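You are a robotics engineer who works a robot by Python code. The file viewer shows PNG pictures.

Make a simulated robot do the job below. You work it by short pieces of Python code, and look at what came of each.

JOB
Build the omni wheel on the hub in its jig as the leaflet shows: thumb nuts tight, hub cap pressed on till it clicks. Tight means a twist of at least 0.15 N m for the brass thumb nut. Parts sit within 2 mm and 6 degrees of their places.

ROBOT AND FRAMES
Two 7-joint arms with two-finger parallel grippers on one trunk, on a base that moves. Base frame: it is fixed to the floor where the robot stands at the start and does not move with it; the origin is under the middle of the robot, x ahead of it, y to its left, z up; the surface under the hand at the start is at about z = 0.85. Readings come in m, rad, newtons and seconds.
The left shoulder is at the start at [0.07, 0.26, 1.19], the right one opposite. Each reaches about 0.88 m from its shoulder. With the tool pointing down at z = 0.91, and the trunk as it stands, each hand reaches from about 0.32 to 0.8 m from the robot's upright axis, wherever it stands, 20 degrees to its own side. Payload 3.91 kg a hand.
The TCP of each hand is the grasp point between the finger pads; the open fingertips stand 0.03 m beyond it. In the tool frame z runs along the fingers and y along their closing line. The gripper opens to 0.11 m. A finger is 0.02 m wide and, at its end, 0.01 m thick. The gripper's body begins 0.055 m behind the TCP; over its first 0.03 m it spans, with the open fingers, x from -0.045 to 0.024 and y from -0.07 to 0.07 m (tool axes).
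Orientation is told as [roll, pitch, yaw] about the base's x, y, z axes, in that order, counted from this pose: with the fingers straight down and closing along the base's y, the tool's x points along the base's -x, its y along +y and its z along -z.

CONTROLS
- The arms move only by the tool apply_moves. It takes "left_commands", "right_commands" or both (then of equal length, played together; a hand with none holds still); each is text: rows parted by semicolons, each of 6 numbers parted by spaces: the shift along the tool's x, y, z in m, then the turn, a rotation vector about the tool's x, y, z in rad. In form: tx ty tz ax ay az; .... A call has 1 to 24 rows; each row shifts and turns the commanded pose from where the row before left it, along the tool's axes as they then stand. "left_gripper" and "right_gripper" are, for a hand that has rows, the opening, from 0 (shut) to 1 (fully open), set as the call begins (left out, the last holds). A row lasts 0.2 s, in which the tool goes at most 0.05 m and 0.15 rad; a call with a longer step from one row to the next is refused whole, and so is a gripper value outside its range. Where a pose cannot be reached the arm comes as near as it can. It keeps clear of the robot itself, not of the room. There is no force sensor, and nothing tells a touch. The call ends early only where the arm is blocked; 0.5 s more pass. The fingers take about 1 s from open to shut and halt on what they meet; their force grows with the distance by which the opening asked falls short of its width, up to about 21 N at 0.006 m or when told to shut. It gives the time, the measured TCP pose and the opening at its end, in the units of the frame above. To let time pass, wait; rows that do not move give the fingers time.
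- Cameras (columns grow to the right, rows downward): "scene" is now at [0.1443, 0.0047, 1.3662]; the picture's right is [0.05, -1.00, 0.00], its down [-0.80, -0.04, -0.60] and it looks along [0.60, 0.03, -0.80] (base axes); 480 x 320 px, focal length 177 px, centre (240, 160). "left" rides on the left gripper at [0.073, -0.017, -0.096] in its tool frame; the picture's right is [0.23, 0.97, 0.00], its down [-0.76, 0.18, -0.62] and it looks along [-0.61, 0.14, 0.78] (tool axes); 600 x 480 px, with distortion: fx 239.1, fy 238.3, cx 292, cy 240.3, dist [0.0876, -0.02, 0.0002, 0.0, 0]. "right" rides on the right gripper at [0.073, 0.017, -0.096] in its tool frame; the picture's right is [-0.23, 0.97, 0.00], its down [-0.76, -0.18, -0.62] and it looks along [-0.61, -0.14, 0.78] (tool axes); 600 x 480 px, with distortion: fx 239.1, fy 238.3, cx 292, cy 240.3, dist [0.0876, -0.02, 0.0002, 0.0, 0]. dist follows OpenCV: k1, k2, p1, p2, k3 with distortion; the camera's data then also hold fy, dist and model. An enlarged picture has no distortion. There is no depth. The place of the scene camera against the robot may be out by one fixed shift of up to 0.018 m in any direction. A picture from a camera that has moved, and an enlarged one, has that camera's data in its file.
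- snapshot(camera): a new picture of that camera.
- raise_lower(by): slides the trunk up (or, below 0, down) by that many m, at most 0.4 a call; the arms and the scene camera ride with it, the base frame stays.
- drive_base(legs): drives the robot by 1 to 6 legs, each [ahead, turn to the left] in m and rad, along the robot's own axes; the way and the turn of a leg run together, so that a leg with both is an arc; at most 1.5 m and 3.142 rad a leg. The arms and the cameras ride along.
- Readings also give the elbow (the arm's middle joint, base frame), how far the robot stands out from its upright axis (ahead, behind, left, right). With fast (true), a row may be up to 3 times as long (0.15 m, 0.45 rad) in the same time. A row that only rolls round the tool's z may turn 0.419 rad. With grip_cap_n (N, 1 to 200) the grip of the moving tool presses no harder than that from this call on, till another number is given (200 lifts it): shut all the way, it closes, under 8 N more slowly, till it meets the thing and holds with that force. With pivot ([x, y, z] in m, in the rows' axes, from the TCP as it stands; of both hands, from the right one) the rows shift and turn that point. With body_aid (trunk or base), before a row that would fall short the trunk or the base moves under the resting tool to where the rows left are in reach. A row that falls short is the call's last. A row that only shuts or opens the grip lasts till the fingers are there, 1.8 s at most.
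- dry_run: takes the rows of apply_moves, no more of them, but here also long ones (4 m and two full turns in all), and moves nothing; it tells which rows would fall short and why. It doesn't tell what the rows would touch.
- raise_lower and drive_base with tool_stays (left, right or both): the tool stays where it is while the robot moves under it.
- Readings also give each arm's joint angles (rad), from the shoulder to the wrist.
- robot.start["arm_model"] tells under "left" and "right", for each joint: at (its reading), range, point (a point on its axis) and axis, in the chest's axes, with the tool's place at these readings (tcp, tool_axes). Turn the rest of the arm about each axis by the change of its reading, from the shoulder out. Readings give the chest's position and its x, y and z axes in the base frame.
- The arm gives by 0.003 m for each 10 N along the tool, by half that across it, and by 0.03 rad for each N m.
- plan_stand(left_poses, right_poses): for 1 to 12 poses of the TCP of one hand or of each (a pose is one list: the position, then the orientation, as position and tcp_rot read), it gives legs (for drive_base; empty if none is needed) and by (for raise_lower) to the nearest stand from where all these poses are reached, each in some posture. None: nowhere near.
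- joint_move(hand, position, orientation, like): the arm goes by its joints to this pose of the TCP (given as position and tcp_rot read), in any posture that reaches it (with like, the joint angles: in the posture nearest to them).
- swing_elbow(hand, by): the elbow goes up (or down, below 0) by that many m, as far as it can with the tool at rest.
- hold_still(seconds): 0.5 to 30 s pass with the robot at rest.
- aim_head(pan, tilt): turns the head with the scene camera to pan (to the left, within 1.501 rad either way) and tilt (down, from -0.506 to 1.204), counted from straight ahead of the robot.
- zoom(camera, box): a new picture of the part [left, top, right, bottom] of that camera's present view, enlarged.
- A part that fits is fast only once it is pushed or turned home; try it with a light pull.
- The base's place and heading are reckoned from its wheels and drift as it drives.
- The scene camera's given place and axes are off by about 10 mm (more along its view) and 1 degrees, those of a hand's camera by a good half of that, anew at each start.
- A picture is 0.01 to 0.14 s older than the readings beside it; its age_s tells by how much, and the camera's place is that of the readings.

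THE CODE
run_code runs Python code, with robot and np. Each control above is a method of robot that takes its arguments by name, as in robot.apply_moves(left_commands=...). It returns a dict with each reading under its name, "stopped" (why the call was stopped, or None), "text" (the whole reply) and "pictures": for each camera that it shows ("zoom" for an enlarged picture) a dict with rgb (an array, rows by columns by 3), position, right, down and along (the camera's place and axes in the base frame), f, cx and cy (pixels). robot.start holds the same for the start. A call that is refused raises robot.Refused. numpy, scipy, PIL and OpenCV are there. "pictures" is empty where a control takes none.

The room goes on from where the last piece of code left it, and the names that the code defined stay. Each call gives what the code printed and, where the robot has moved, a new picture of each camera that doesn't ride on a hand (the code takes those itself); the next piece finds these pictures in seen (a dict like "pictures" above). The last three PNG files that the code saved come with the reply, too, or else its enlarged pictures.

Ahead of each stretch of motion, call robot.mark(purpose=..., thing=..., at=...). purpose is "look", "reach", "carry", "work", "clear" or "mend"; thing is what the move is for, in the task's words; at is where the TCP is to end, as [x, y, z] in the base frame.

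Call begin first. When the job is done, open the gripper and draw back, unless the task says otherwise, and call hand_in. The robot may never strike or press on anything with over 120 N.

Request:
begin()

```text
The code runs in /workdir/runs/start0.
clock: 0.0
left_position: [0.527, 0.349, 1.1289]
left_tcp_rot: [0.0, 0.0, 0.0]
left_grip_width: 0.1103
left_joint angles: [2.306, 0.656, -2.138, 1.644, -1.459, 0.553, 2.426]
left_elbow: [0.3187, 0.4693, 1.3918]
right_position: [0.3587, -0.1457, 1.1247]
right_tcp_rot: [0.002, -0.002, 0.0]
right_grip_width: 0.1099
right_joint angles: [2.286, 0.436, -1.663, 2.337, -1.244, 0.607, -2.74]
right_elbow: [0.3412, -0.3898, 1.4204]
trunk travel left (down, up): [-0.7, 0.24]
robot x, y, heading: [-0.0007, -0.0002, 0.004]
stands out: [0.582, 0.284, 0.553, 0.459]
chest position: [-0.0006, 0.0003, 1.1903]
chest axes: [[1.0, 0.0, -0.0002], [0.0, 1.0, -0.0001], [0.0002, 0.0001, 1.0]]
head pan, tilt: [0.049, 0.923]
at 0 s; pictures: scene
```

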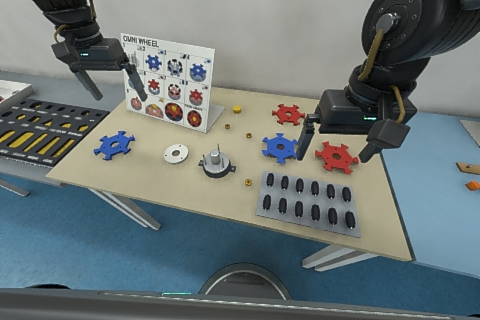

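```python
from PIL import Image
def sv(p,name):
    Image.fromarray(p['rgb']).save(name)
print(robot.start.keys())
print(robot.start['arm_model'])
z=robot.zoom(camera='scene',box=[115,25,225,140])
print(z['text']); p=z['pictures']['zoom']; print({k:v for k,v in p.items() if k!='rgb'}, p['rgb'].shape)
sv(p,'leaf.png')
z=robot.zoom(camera='scene',box=[150,95,310,205]); sv(z['pictures']['zoom'],'mid.png')
z=robot.zoom(camera='scene',box=[240,125,390,245]); sv(z['pictures']['zoom'],'right.png')
```

```text
dict_keys(['stopped', 'text', 'clock', 'left_position', 'left_tcp_rot', 'left_grip_width', 'left_joint angles', 'left_elbow', 'right_position', 'right_tcp_rot', 'right_grip_width', 'right_joint angles', 'right_elbow', 'trunk travel left (down, up)', 'robot x, y, heading', 'stands out', 'chest position', 'chest axes', 'head pan, tilt', 'pictures', 'arm_model'])
{'left': {'at': [2.30488, 0.65572, -2.1389, 1.64462, -1.45997, 0.55344, 2.42548], 'range': [[-1.15192, 2.96706], [-0.40143, 2.56563], [-2.56563, 2.56563], [0.03491, 2.51327], [-1.46608, 1.46608], [-2.00713, 2.00713], [-3.00197, 3.00197]], 'point': [[0.0698, 0.1877, 0.0001], [0.0698, 0.2601, 0.0001], [0.1366, 0.3293, 0.0604], [0.3155, 0.4701, 0.1994], [0.497, 0.3223, 0.1938], [0.5277, 0.3491, 0.1279], [0.5277, 0.3491, 0.0729]], 'axis': [[0.0, -1.0, -0.0001], [-0.67, -0.0001, 0.7424], [-0.5884, -0.6097, -0.5311], [0.3212, 0.4265, -0.8455], [-0.6416, -0.5587, -0.5256], [-0.6567, 0.7541, 0.0], [0.0, 0.0001, 1.0]], 'slides': [False, False, False, False, False, False, False], 'tcp': [0.5277, 0.3491, -0.0621], 'tool_axes': [[-1.0, -0.0004, 0.0], [-0.0004, 1.0, -0.0001], [0.0, -0.0001, -1.0]]}, 'right': {'at': [2.28586, 0.43686, -1.66243, 2.33647, -1.2439, 0.60703, -2.73964], 'range': [[-1.15192, 2.96706], [-0.40143, 2.56563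], [-2.56563, 2.56563], [0.03491, 2.51327], [-1.46608, 1.46608], [-2.00713, 2.00713], [-3.00197, 3.00197]], 'point': [[0.0698, -0.1879, 0.0001], [0.0698, -0.2602, 0.0001], [0.1475, -0.3083, 0.0675], [0.3404, -0.3924, 0.2313], [0.3171, -0.1634, 0.1882], [0.3578, -0.146, 0.1246], [0.3579, -0.1459, 0.0696]], 'axis': [[0.0, -1.0, -0.0001], [0.6557, 0.0001, -0.755], [0.6841, -0.4232, 0.5941], [-0.6237, 0.0829, 0.7772], [0.7552, 0.3202, 0.5719], [-0.3911, 0.9204, 0.0012], [0.0013, 0.0018, -1.0]], 'slides': [False, False, False, False, False, False, False], 'tcp': [0.3581, -0.1457, -0.0654], 'tool_axes': [[-1.0, 0.0002, -0.0013], [0.0002, 1.0, 0.0018], [0.0013, 0.0018, -1.0]]}}
2.78 times; it has an f, cx and cy of its own
{'position': array([0.1443, 0.0047, 1.3662]), 'right': array([ 4.890e-02, -9.988e-01,  1.000e-04]), 'down': array([-0.7972, -0.0391, -0.6024]), 'along': array([ 0.6017,  0.0294, -0.7982]), 'f': 493.2, 'cx': 434.8, 'cy': 375.7, 'age_s': 0.037} (320, 480, 3)
at 0 s; pictures: leaf.png, mid.png, right.png
```

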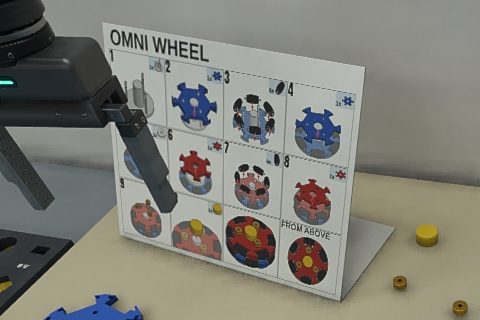

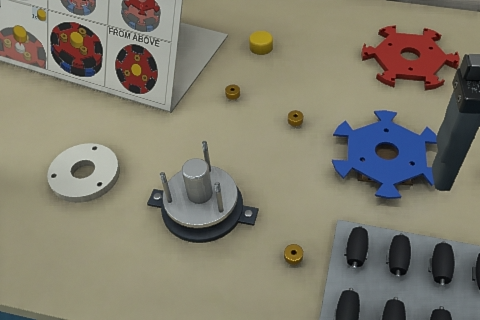

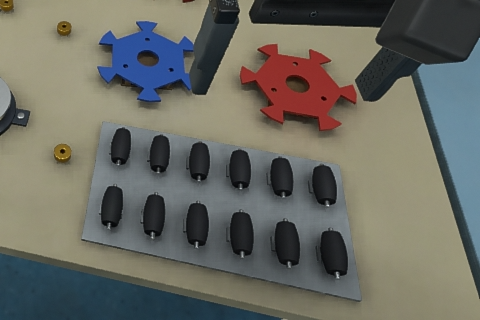

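```python
def zs(cam,box,name,scale=2):
    z=robot.zoom(camera=cam,box=box); p=z['pictures']['zoom']
    im=Image.fromarray(p['rgb']); im=im.resize((im.width*scale,im.height*scale),Image.LANCZOS); im.save(name); return p
p=zs('scene',[128,40,200,88],'a.png')
p=zs('scene',[150,50,222,98],'b.png')
p=zs('scene',[125,85,205,138],'c.png')
```

```text
at 0 s; pictures: a.png, b.png, c.png
```

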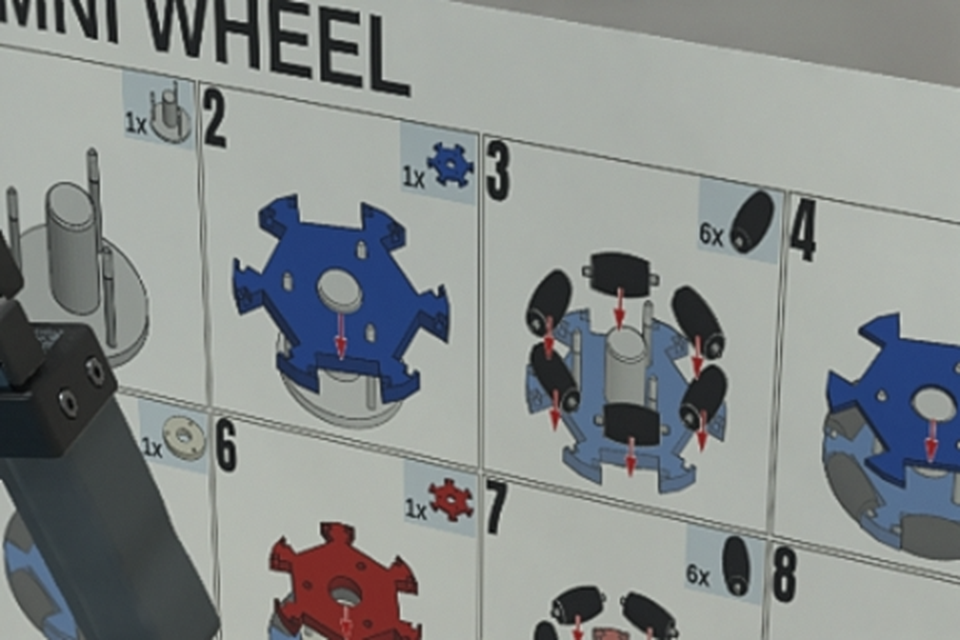

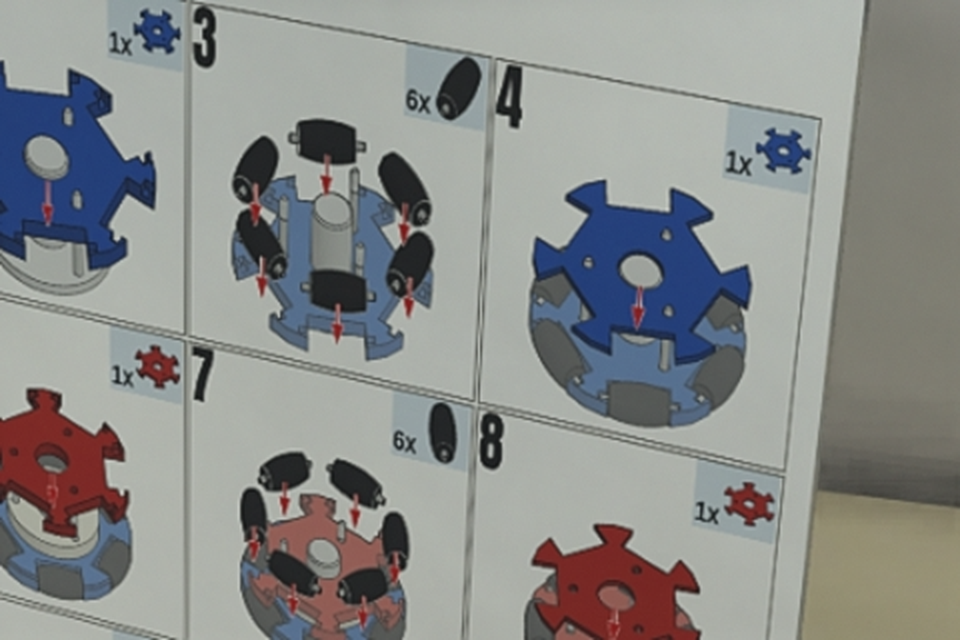

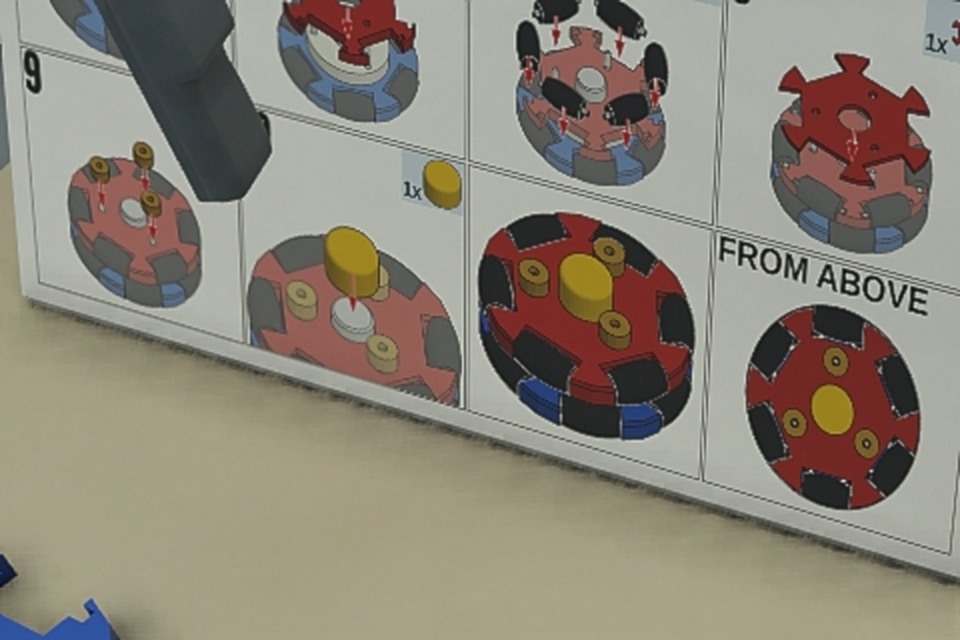

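```python
for c in ['left','right']:
    s=robot.snapshot(camera=c); p=s['pictures'][c]; print(c,{k:v for k,v in p.items() if k!='rgb'}); sv(p,c+'.png')
```

```text
left {'position': array([0.4557, 0.3335, 1.2228]), 'right': array([-2.278e-01,  9.737e-01, -9.000e-04]), 'down': array([0.762 , 0.1788, 0.6225]), 'along': array([ 0.6063,  0.1412, -0.7826]), 'f': 239.1, 'cx': 292.0, 'cy': 240.3, 'fy': 238.3, 'dist': array([ 0.0876, -0.02  ,  0.0002,  0.    ,  0.    ]), 'model': 'radial', 'age_s': 0.055}
right {'position': array([ 0.2853, -0.1287,  1.2199]), 'right': array([0.2285, 0.9735, 0.0028]), 'down': array([ 0.7606, -0.1803,  0.6237]), 'along': array([ 0.6077, -0.1404, -0.7816]), 'f': 239.1, 'cx': 292.0, 'cy': 240.3, 'fy': 238.3, 'dist': array([ 0.0876, -0.02  ,  0.0002,  0.    ,  0.    ]), 'model': 'radial', 'age_s': 0.031}
at 0 s; pictures: left.png, right.png
```

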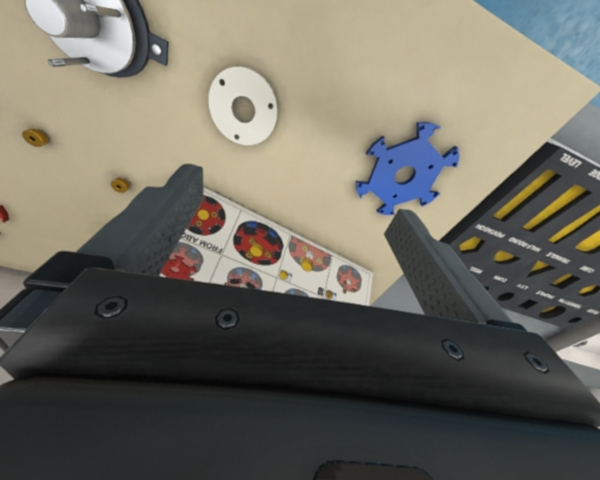

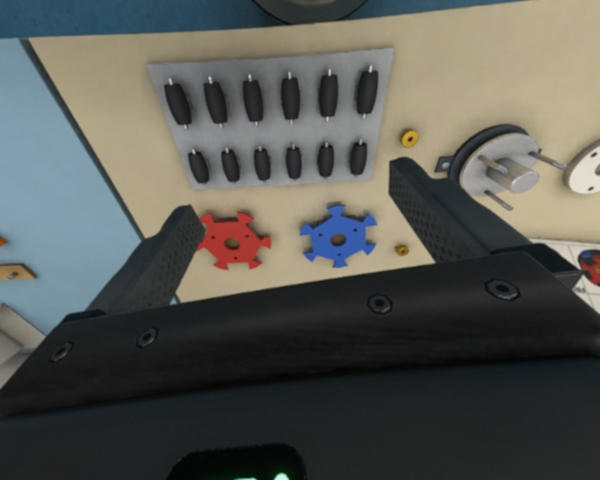

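```python
P={}
P['b1']=zs('scene',[85,120,145,168],'a.png')
P['hub']=zs('scene',[185,135,250,185],'b.png')
P['r1']=zs('scene',[260,95,320,135],'c.png')
for k in P: print(k,{a:b for a,b in P[k].items() if a in('f','cx','cy')},P[k]['rgb'].shape)
```

```text
b1 {'f': 1181.7, 'cx': 1073.3, 'cy': 266.7} (320, 480, 3)
hub {'f': 1134.4, 'cx': 384.0, 'cy': 160.0} (320, 480, 3)
r1 {'f': 1418.0, 'cx': -160.0, 'cy': 520.0} (320, 480, 3)
at 0 s; pictures: a.png, b.png, c.png
```

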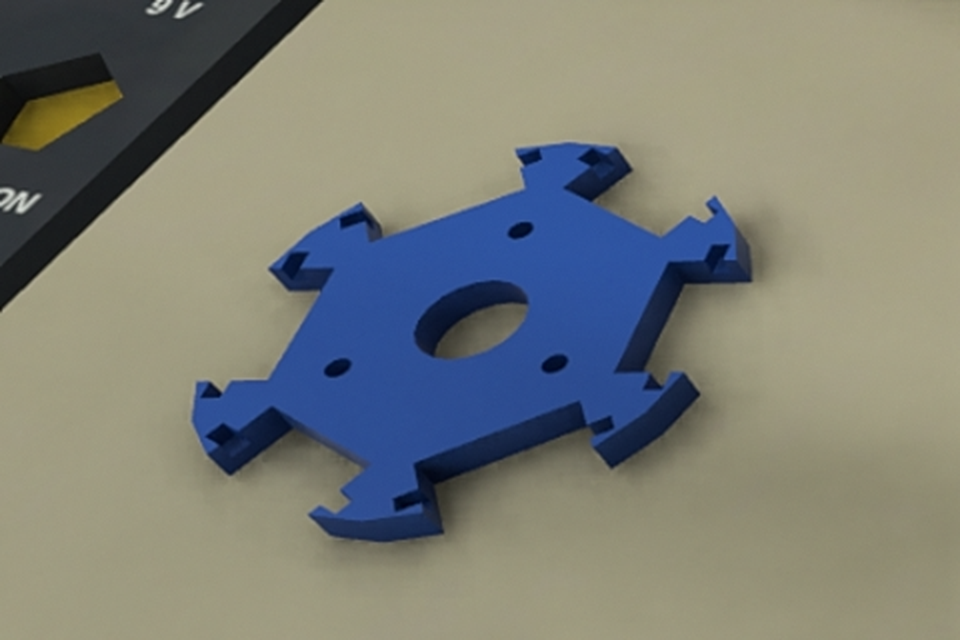

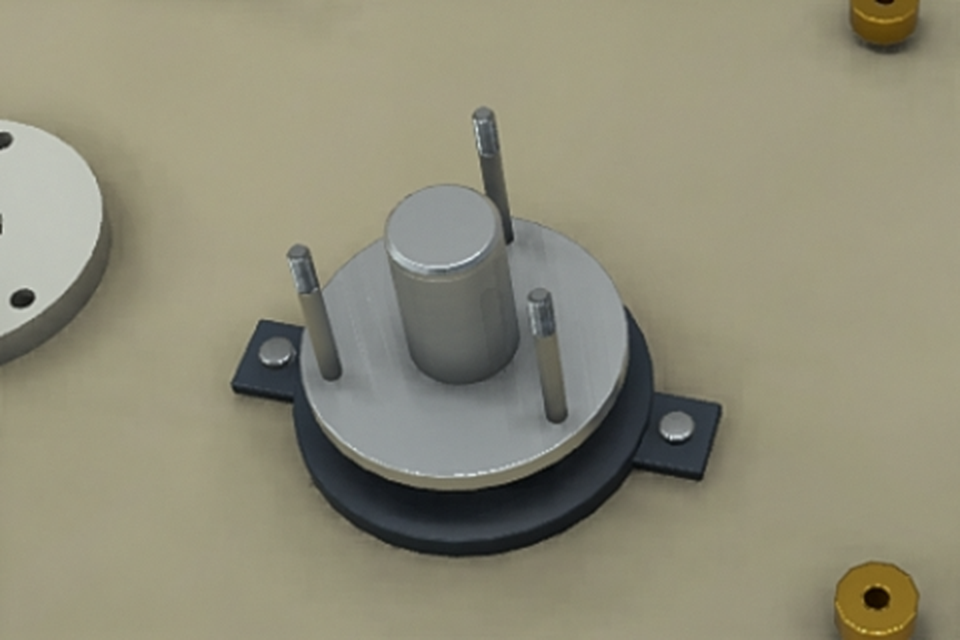

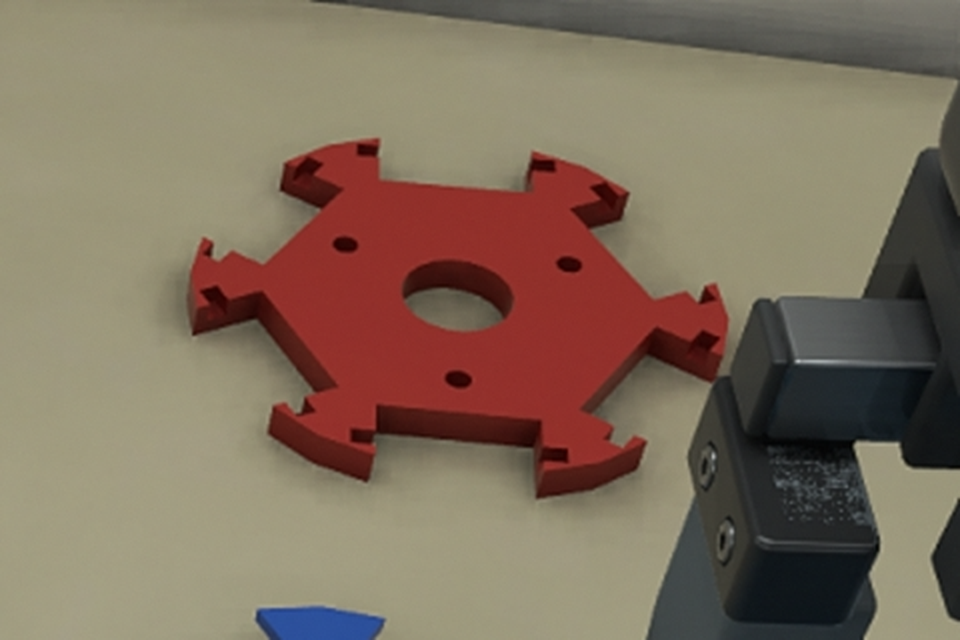

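```python
P['b2']=zs('scene',[252,128,312,168],'a.png')
P['r2']=zs('scene',[308,135,368,177],'b.png')
P['sp']=zs('scene',[150,135,205,172],'c.png')
```

```text
at 0 s; pictures: a.png, b.png, c.png
```

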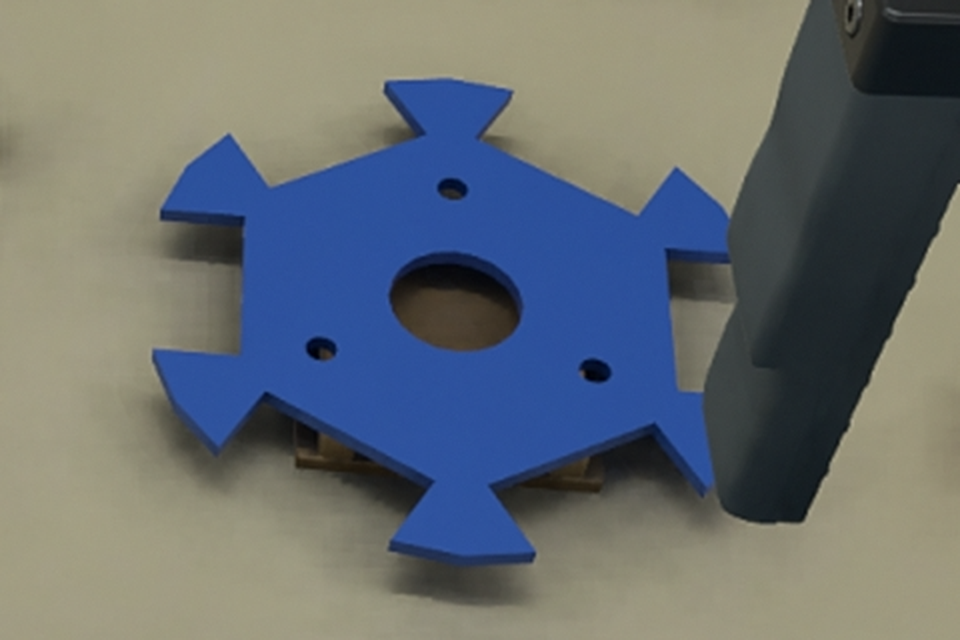

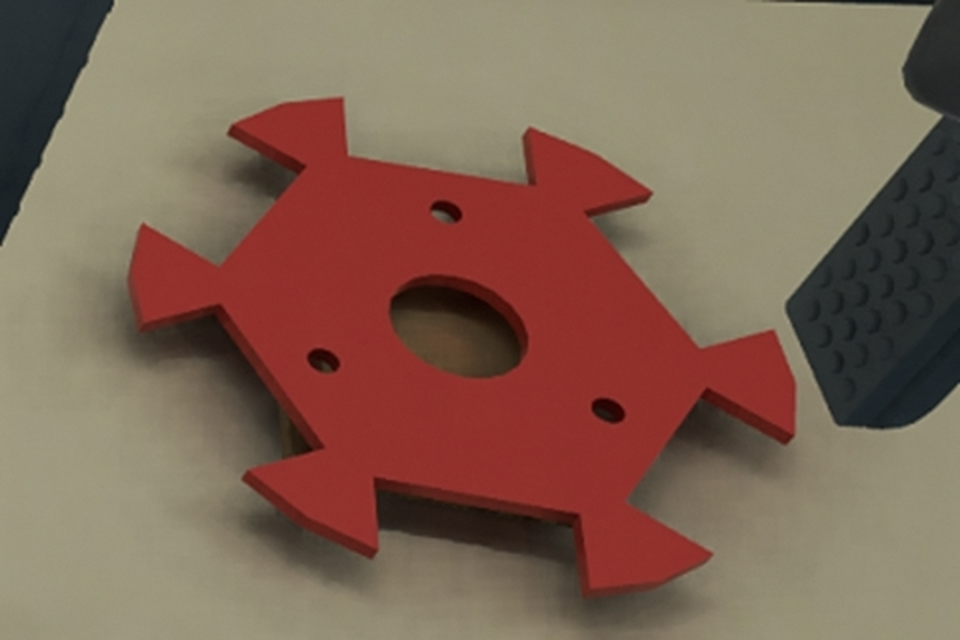

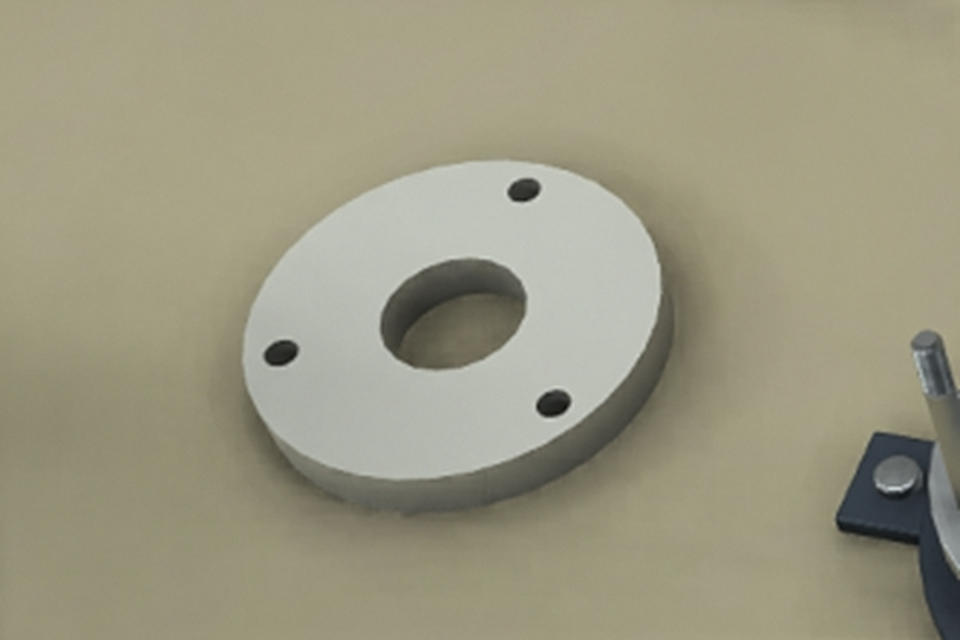

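```python
P['Lb1']=zs('left',[345,115,475,220],'a.png')
P['Rhub']=zs('right',[425,115,575,225],'b.png')
P['Rpl']=zs('right',[185,190,390,280],'c.png')
for k in P: print(k,{a:b for a,b in P[k].items() if a in('f','cx','cy')},P[k]['rgb'].shape)
```

```text
b1 {'f': 1181.7, 'cx': 1073.3, 'cy': 266.7} (320, 480, 3)
hub {'f': 1134.4, 'cx': 384.0, 'cy': 160.0} (320, 480, 3)
r1 {'f': 1418.0, 'cx': -160.0, 'cy': 520.0} (320, 480, 3)
b2 {'f': 1418.0, 'cx': -96.0, 'cy': 256.0} (320, 480, 3)
r2 {'f': 1350.5, 'cx': -506.7, 'cy': 190.5} (320, 480, 3)
sp {'f': 1533.0, 'cx': 780.5, 'cy': 216.2} (320, 480, 3)
Lb1 {'f': 1110.3, 'cx': -227.9, 'cy': 569.3} (479, 600, 3)
Rhub {'f': 1062.0, 'cx': -567.4, 'cy': 539.1} (479, 600, 3)
Rpl {'f': 710.5, 'cx': 312.7, 'cy': 254.8} (479, 600, 3)
at 0 s; pictures: a.png, b.png, c.png
```

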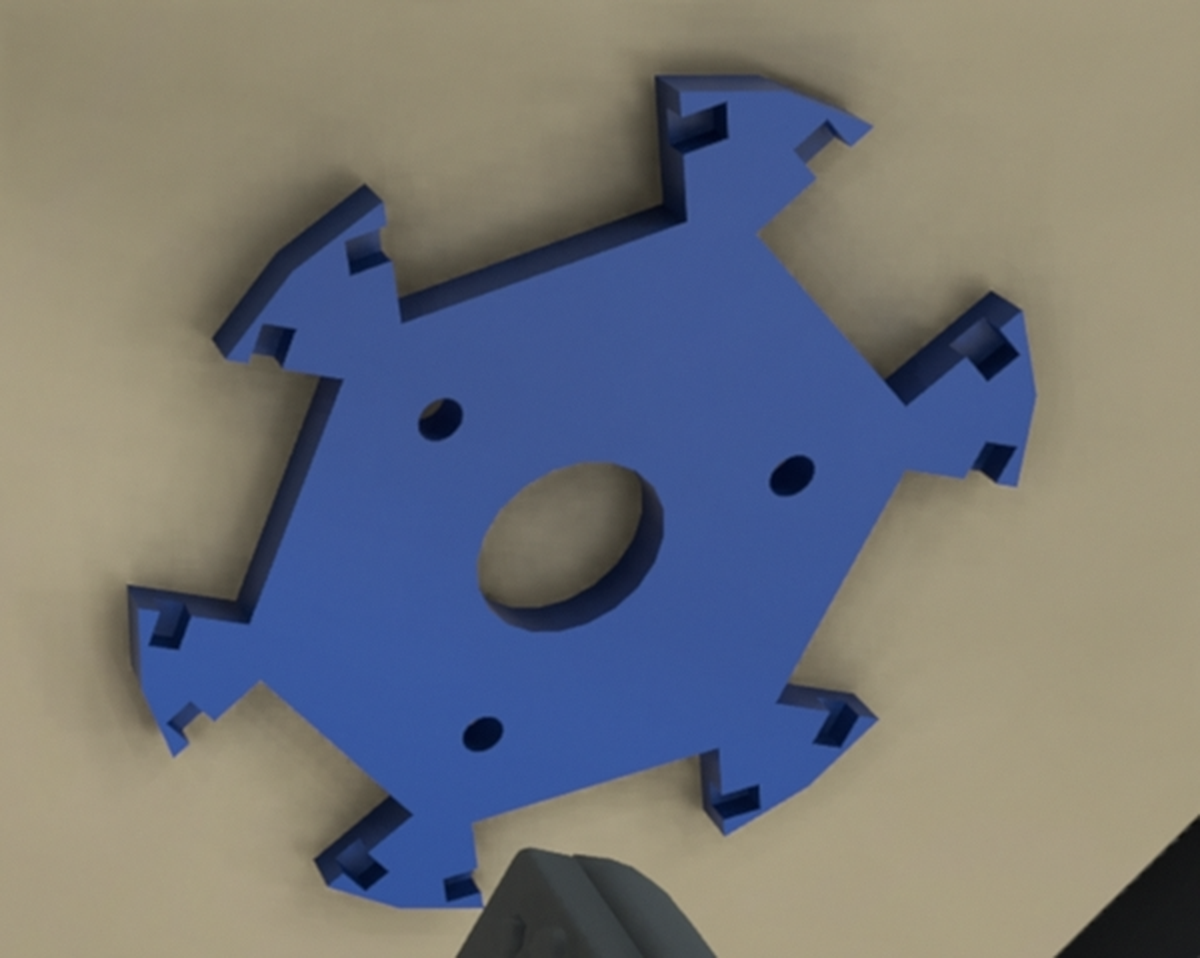

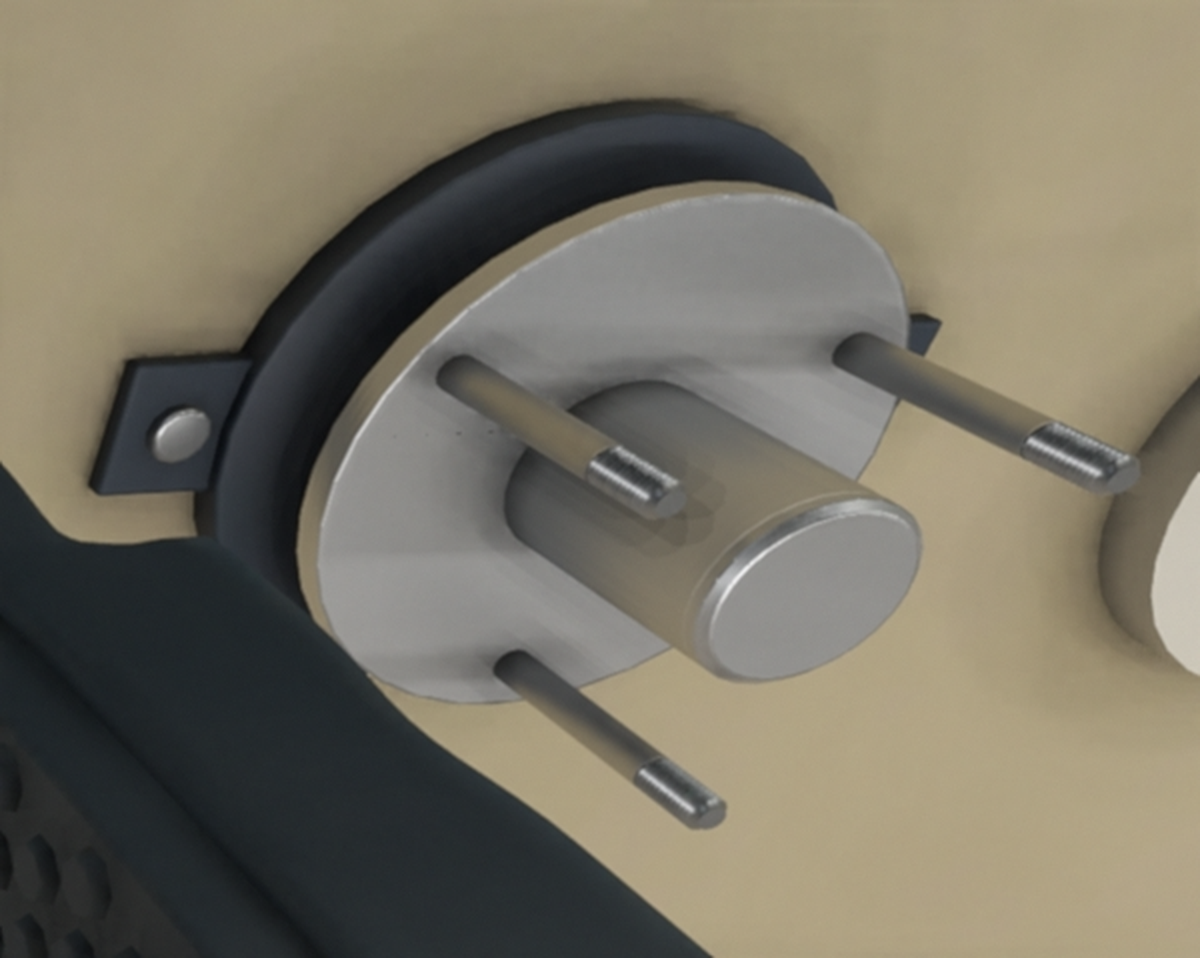

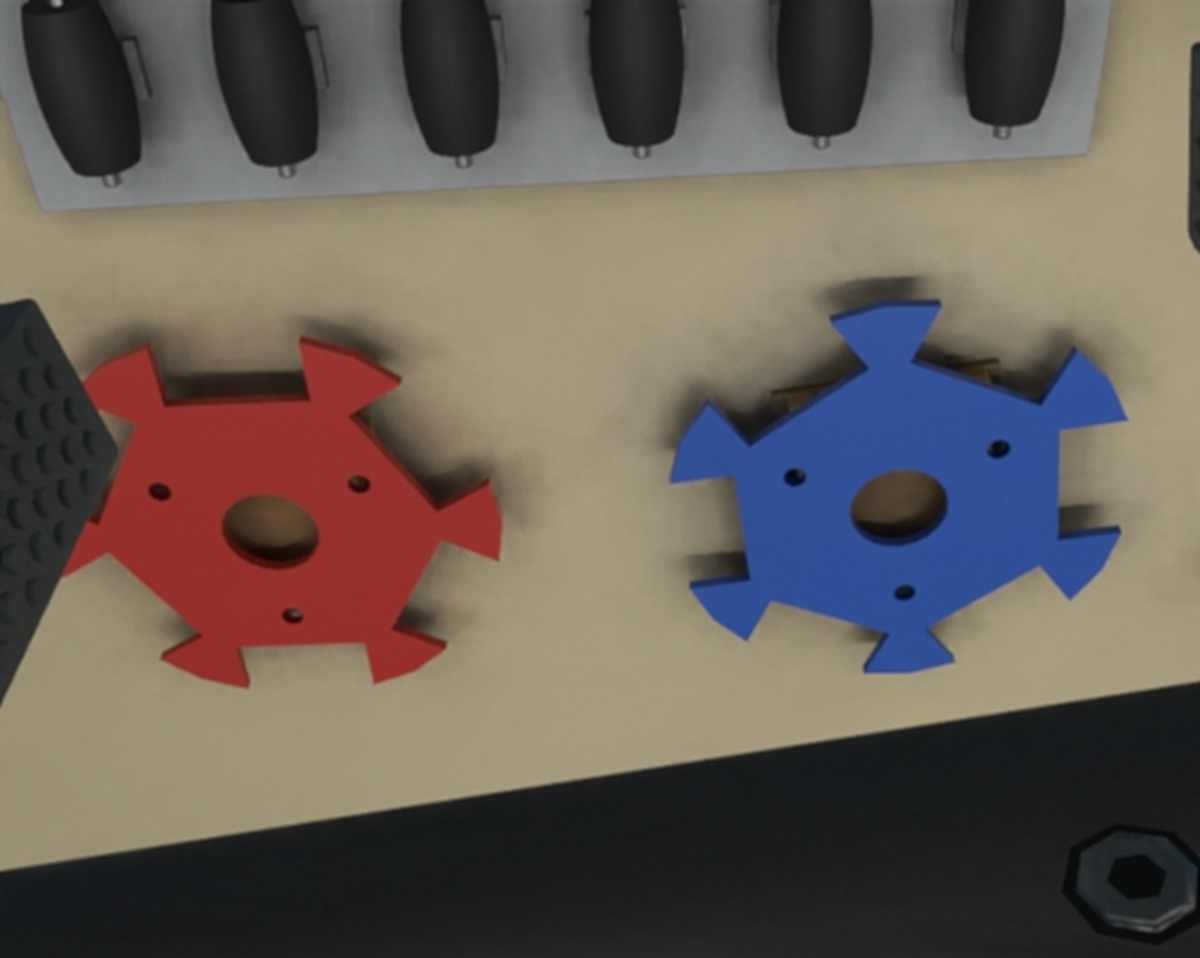

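```python
import cv2
from scipy.spatial.transform import Rotation as Rot
from scipy.optimize import least_squares
np.set_printoptions(precision=4,suppress=True,linewidth=150)
def camR(p):
    R=np.stack([p['right'],p['down'],p['along']],1); u,s,vt=np.linalg.svd(R); return u@vt
def ray(p,u,v,s=1):
    u=u/s; v=v/s
    d=camR(p)@np.array([(u-p['cx'])/p['f'],(v-p['cy'])/p.get('fy',p['f']),1]); return np.array(p['position']),d/np.linalg.norm(d)
def tri(rs):
    A=np.zeros((3,3));b=np.zeros(3)
    for o,d in rs:
        M=np.eye(3)-np.outer(d,d);A+=M;b+=M@o
    X=np.linalg.solve(A,b)
    return X,[round(1000*np.linalg.norm(np.cross(X-o,d)),1) for o,d in rs]
def onz(r,z):
    o,d=r; return o+d*(z-o[2])/d[2]
for n,a,b in [('shaft',(444,226),(811,597)),('A',(485,114),(712,815)),('B',(299,252),(1124,474)),('C',(540,296),(669,500)),('Bb',(331,374),(851,352)),('Cb',(557,416),(456,373)),('screw',(676,426),(182,434))]:
    print(n,*tri([ray(P['hub'],*a,2),ray(P['Rhub'],*b,2)]))
for n,a,b in [('h1',(520,230),(483,733)),('h2',(337,367),(792,475)),('h3',(554,363),(440,419))]:
    print(n,*tri([ray(P['b1'],*a,2),ray(P['Lb1'],*b,2)]))
for n,a,b in [('b2h1',(452,188),(904,592)),('b2h2',(321,348),(998,448)),('b2h3',(594,370),(795,476))]:
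    print(n,*tri([ray(P['b2'],*a,2),ray(P['Rpl'],*b,2)]))
print({k:v for k,v in P['Rhub'].items() if k!='rgb'})
P['Lhub']=zs('left',[20,0,180,90],'a.png')
P['Rrol']=zs('right',[270,55,395,190],'b.png')
P['rol']=zs('scene',[255,165,315,220],'c.png')
```

```text
shaft [0.4687 0.0946 0.9625] [np.float64(2.6), np.float64(2.6)]
A [0.4998 0.0888 0.9663] [np.float64(2.8), np.float64(2.8)]
B [0.4577 0.1258 0.9648] [np.float64(2.6), np.float64(2.6)]
C [0.4474 0.0699 0.9657] [np.float64(2.4), np.float64(2.4)]
Bb [0.4585 0.1259 0.9176] [np.float64(1.9), np.float64(1.9)]
Cb [0.4472 0.0694 0.9202] [np.float64(1.8), np.float64(1.8)]
screw [0.4577 0.0423 0.9021] [np.float64(2.1), np.float64(2.1)]
h1 [0.6187 0.5373 0.8487] [np.float64(15.2), np.float64(15.2)]
h2 [0.5565 0.5563 0.8595] [np.float64(15.2), np.float64(15.2)]
h3 [0.5651 0.5004 0.8508] [np.float64(15.0), np.float64(15.0)]
b2h1 [ 0.5681 -0.1124  0.9223] [np.float64(3.3), np.float64(3.3)]
b2h2 [ 0.5242 -0.0825  0.9203] [np.float64(2.8), np.float64(2.8)]
b2h3 [ 0.5151 -0.1355  0.9276] [np.float64(2.6), np.float64(2.6)]
{'position': array([ 0.2853, -0.1287,  1.2199]), 'right': array([0.2285, 0.9735, 0.0028]), 'down': array([ 0.7606, -0.1803,  0.6237]), 'along': array([ 0.6077, -0.1404, -0.7816]), 'f': 1062.0, 'cx': -567.4, 'cy': 539.1, 'age_s': 0.031}
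at 0 s; pictures: a.png, b.png, c.png
```

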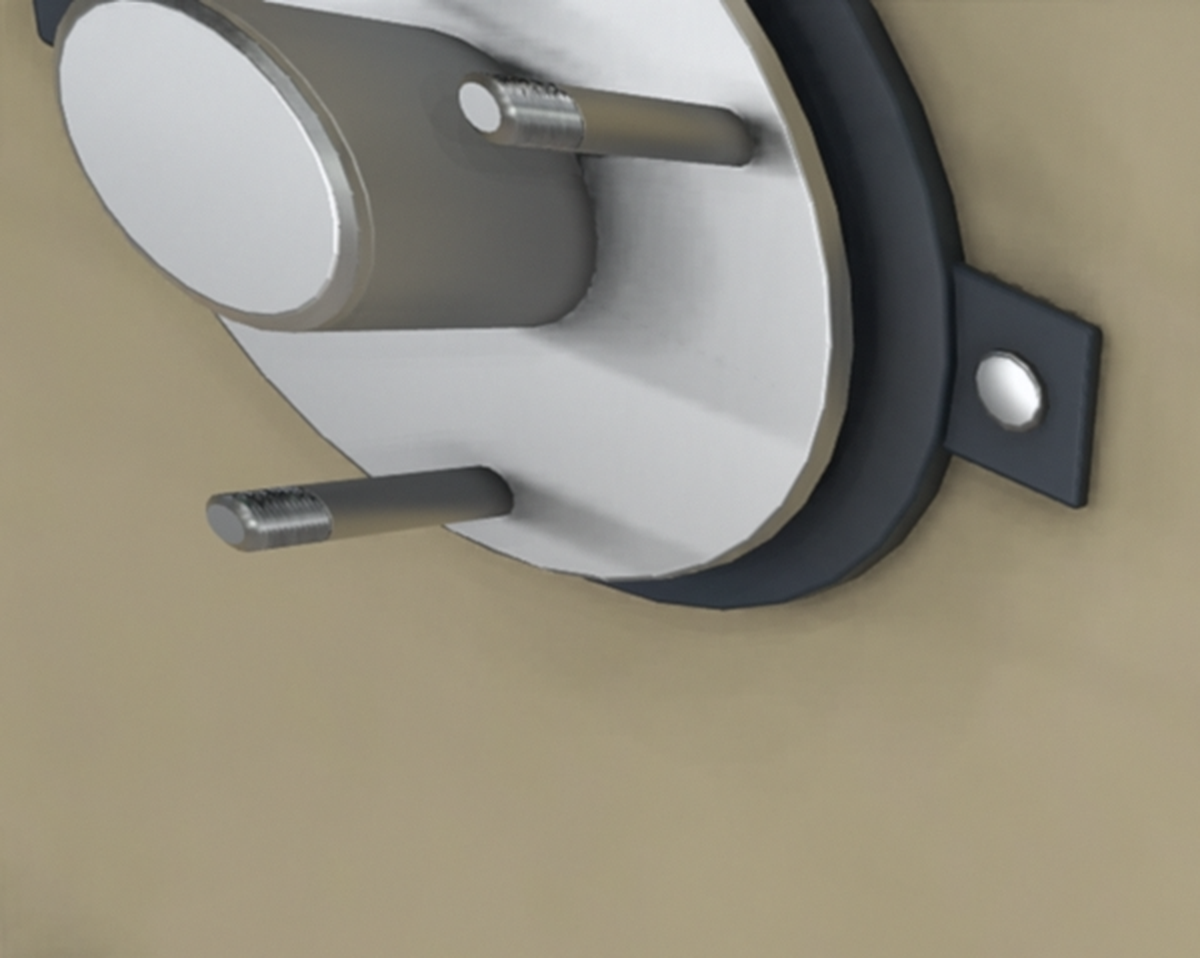

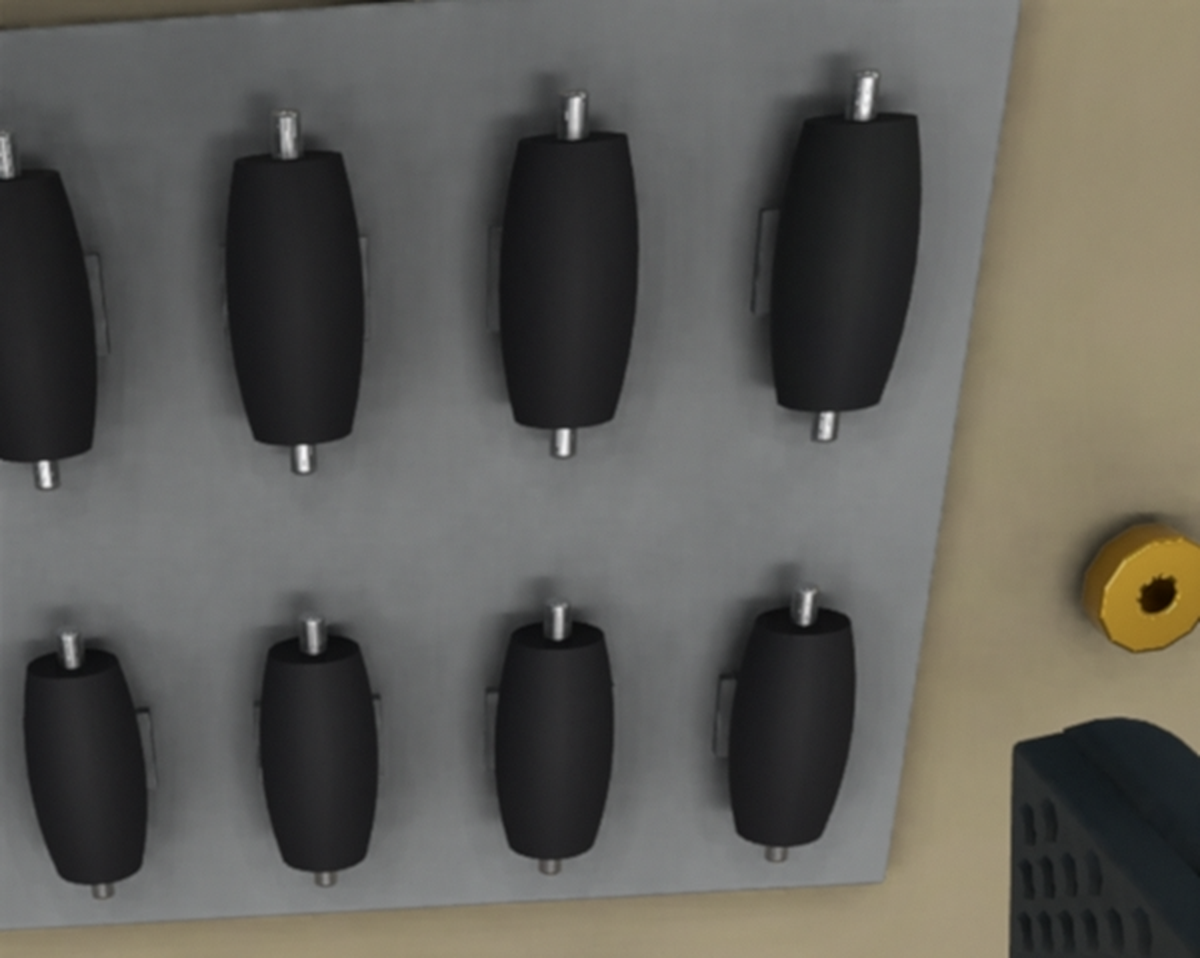

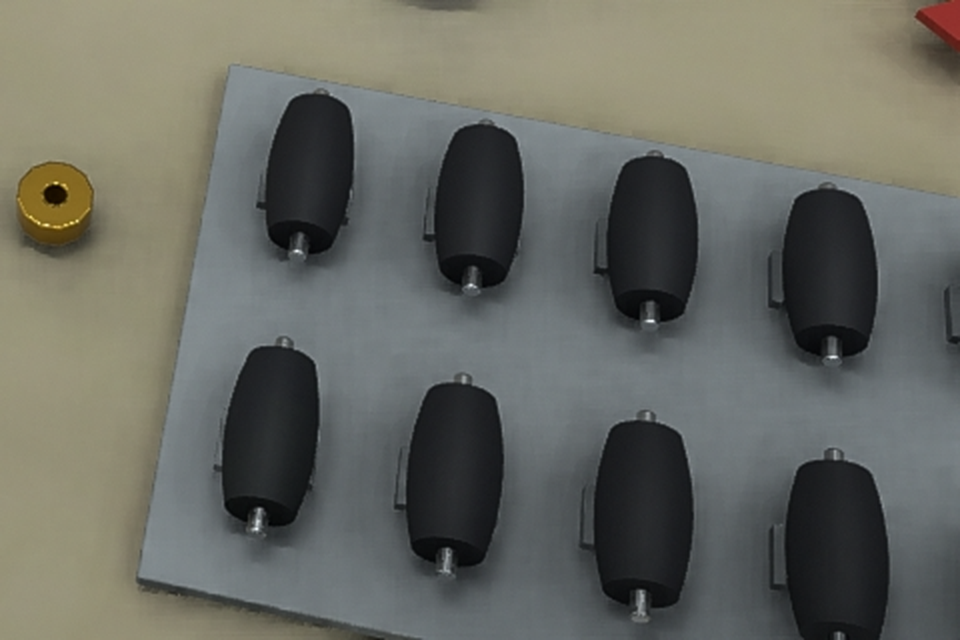

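```python
P['Lsp']=zs('left',[190,55,310,155],'a.png')
P['Lnut']=zs('left',[10,110,140,205],'b.png')
P['nut']=zs('scene',[215,98,275,143],'c.png')
```

```text
at 0 s; pictures: a.png, b.png, c.png
```

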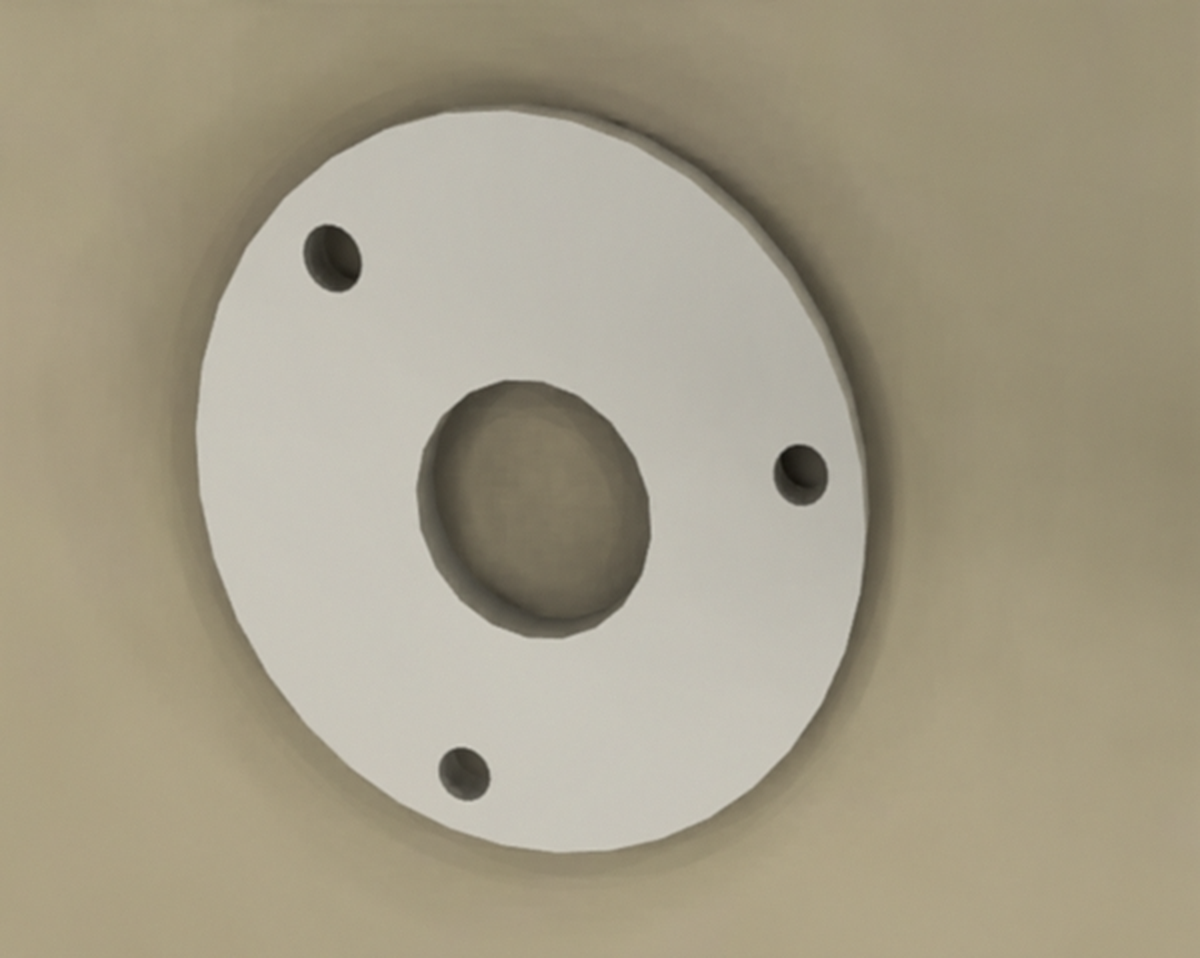

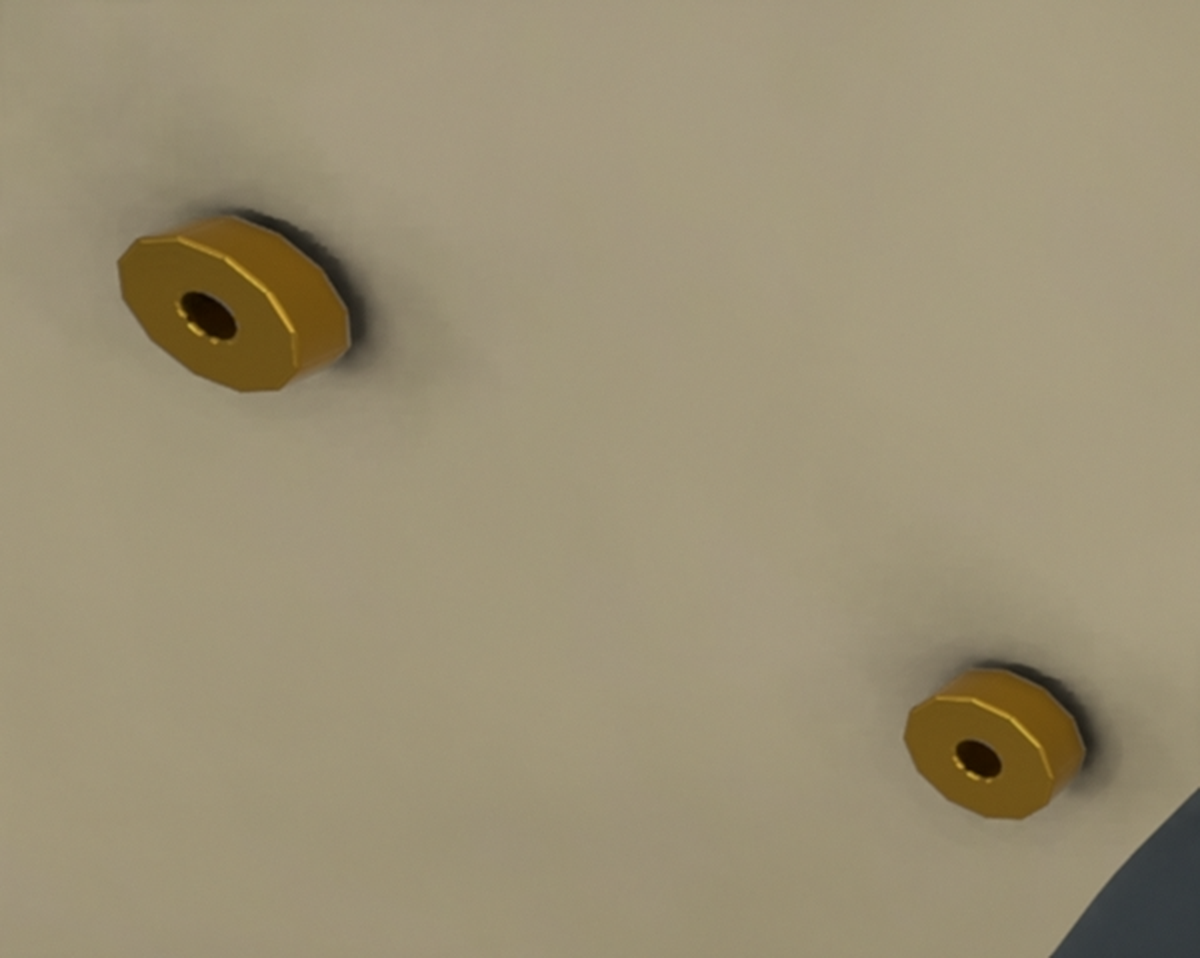

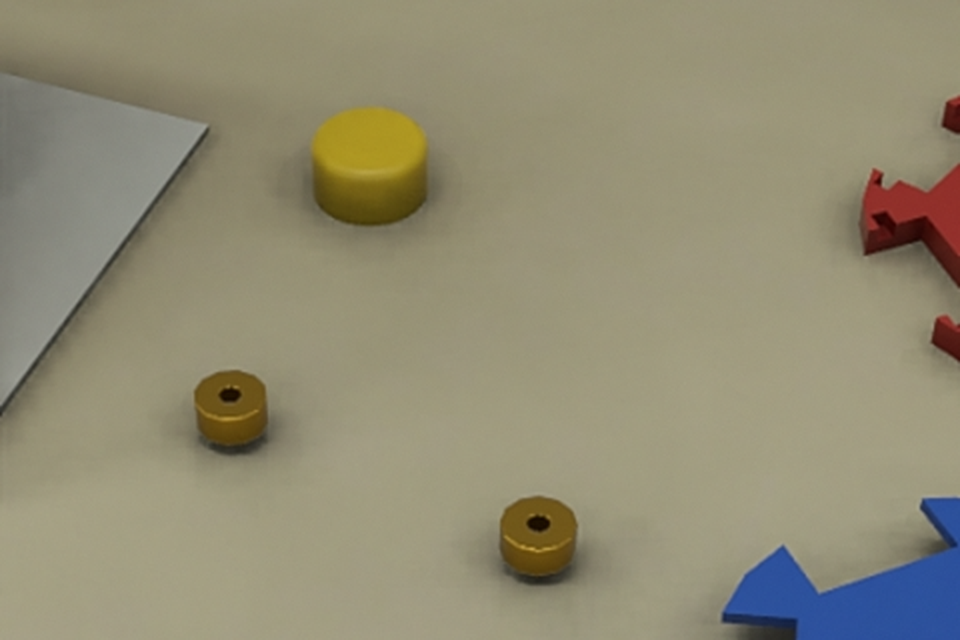

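```python
P['Rnut']=zs('right',[370,115,450,265],'a.png')
P['Rrol2']=zs('right',[145,55,290,195],'b.png')
P['rol2']=zs('scene',[300,175,370,240],'c.png')
```

```text
at 0 s; pictures: a.png, b.png, c.png
```

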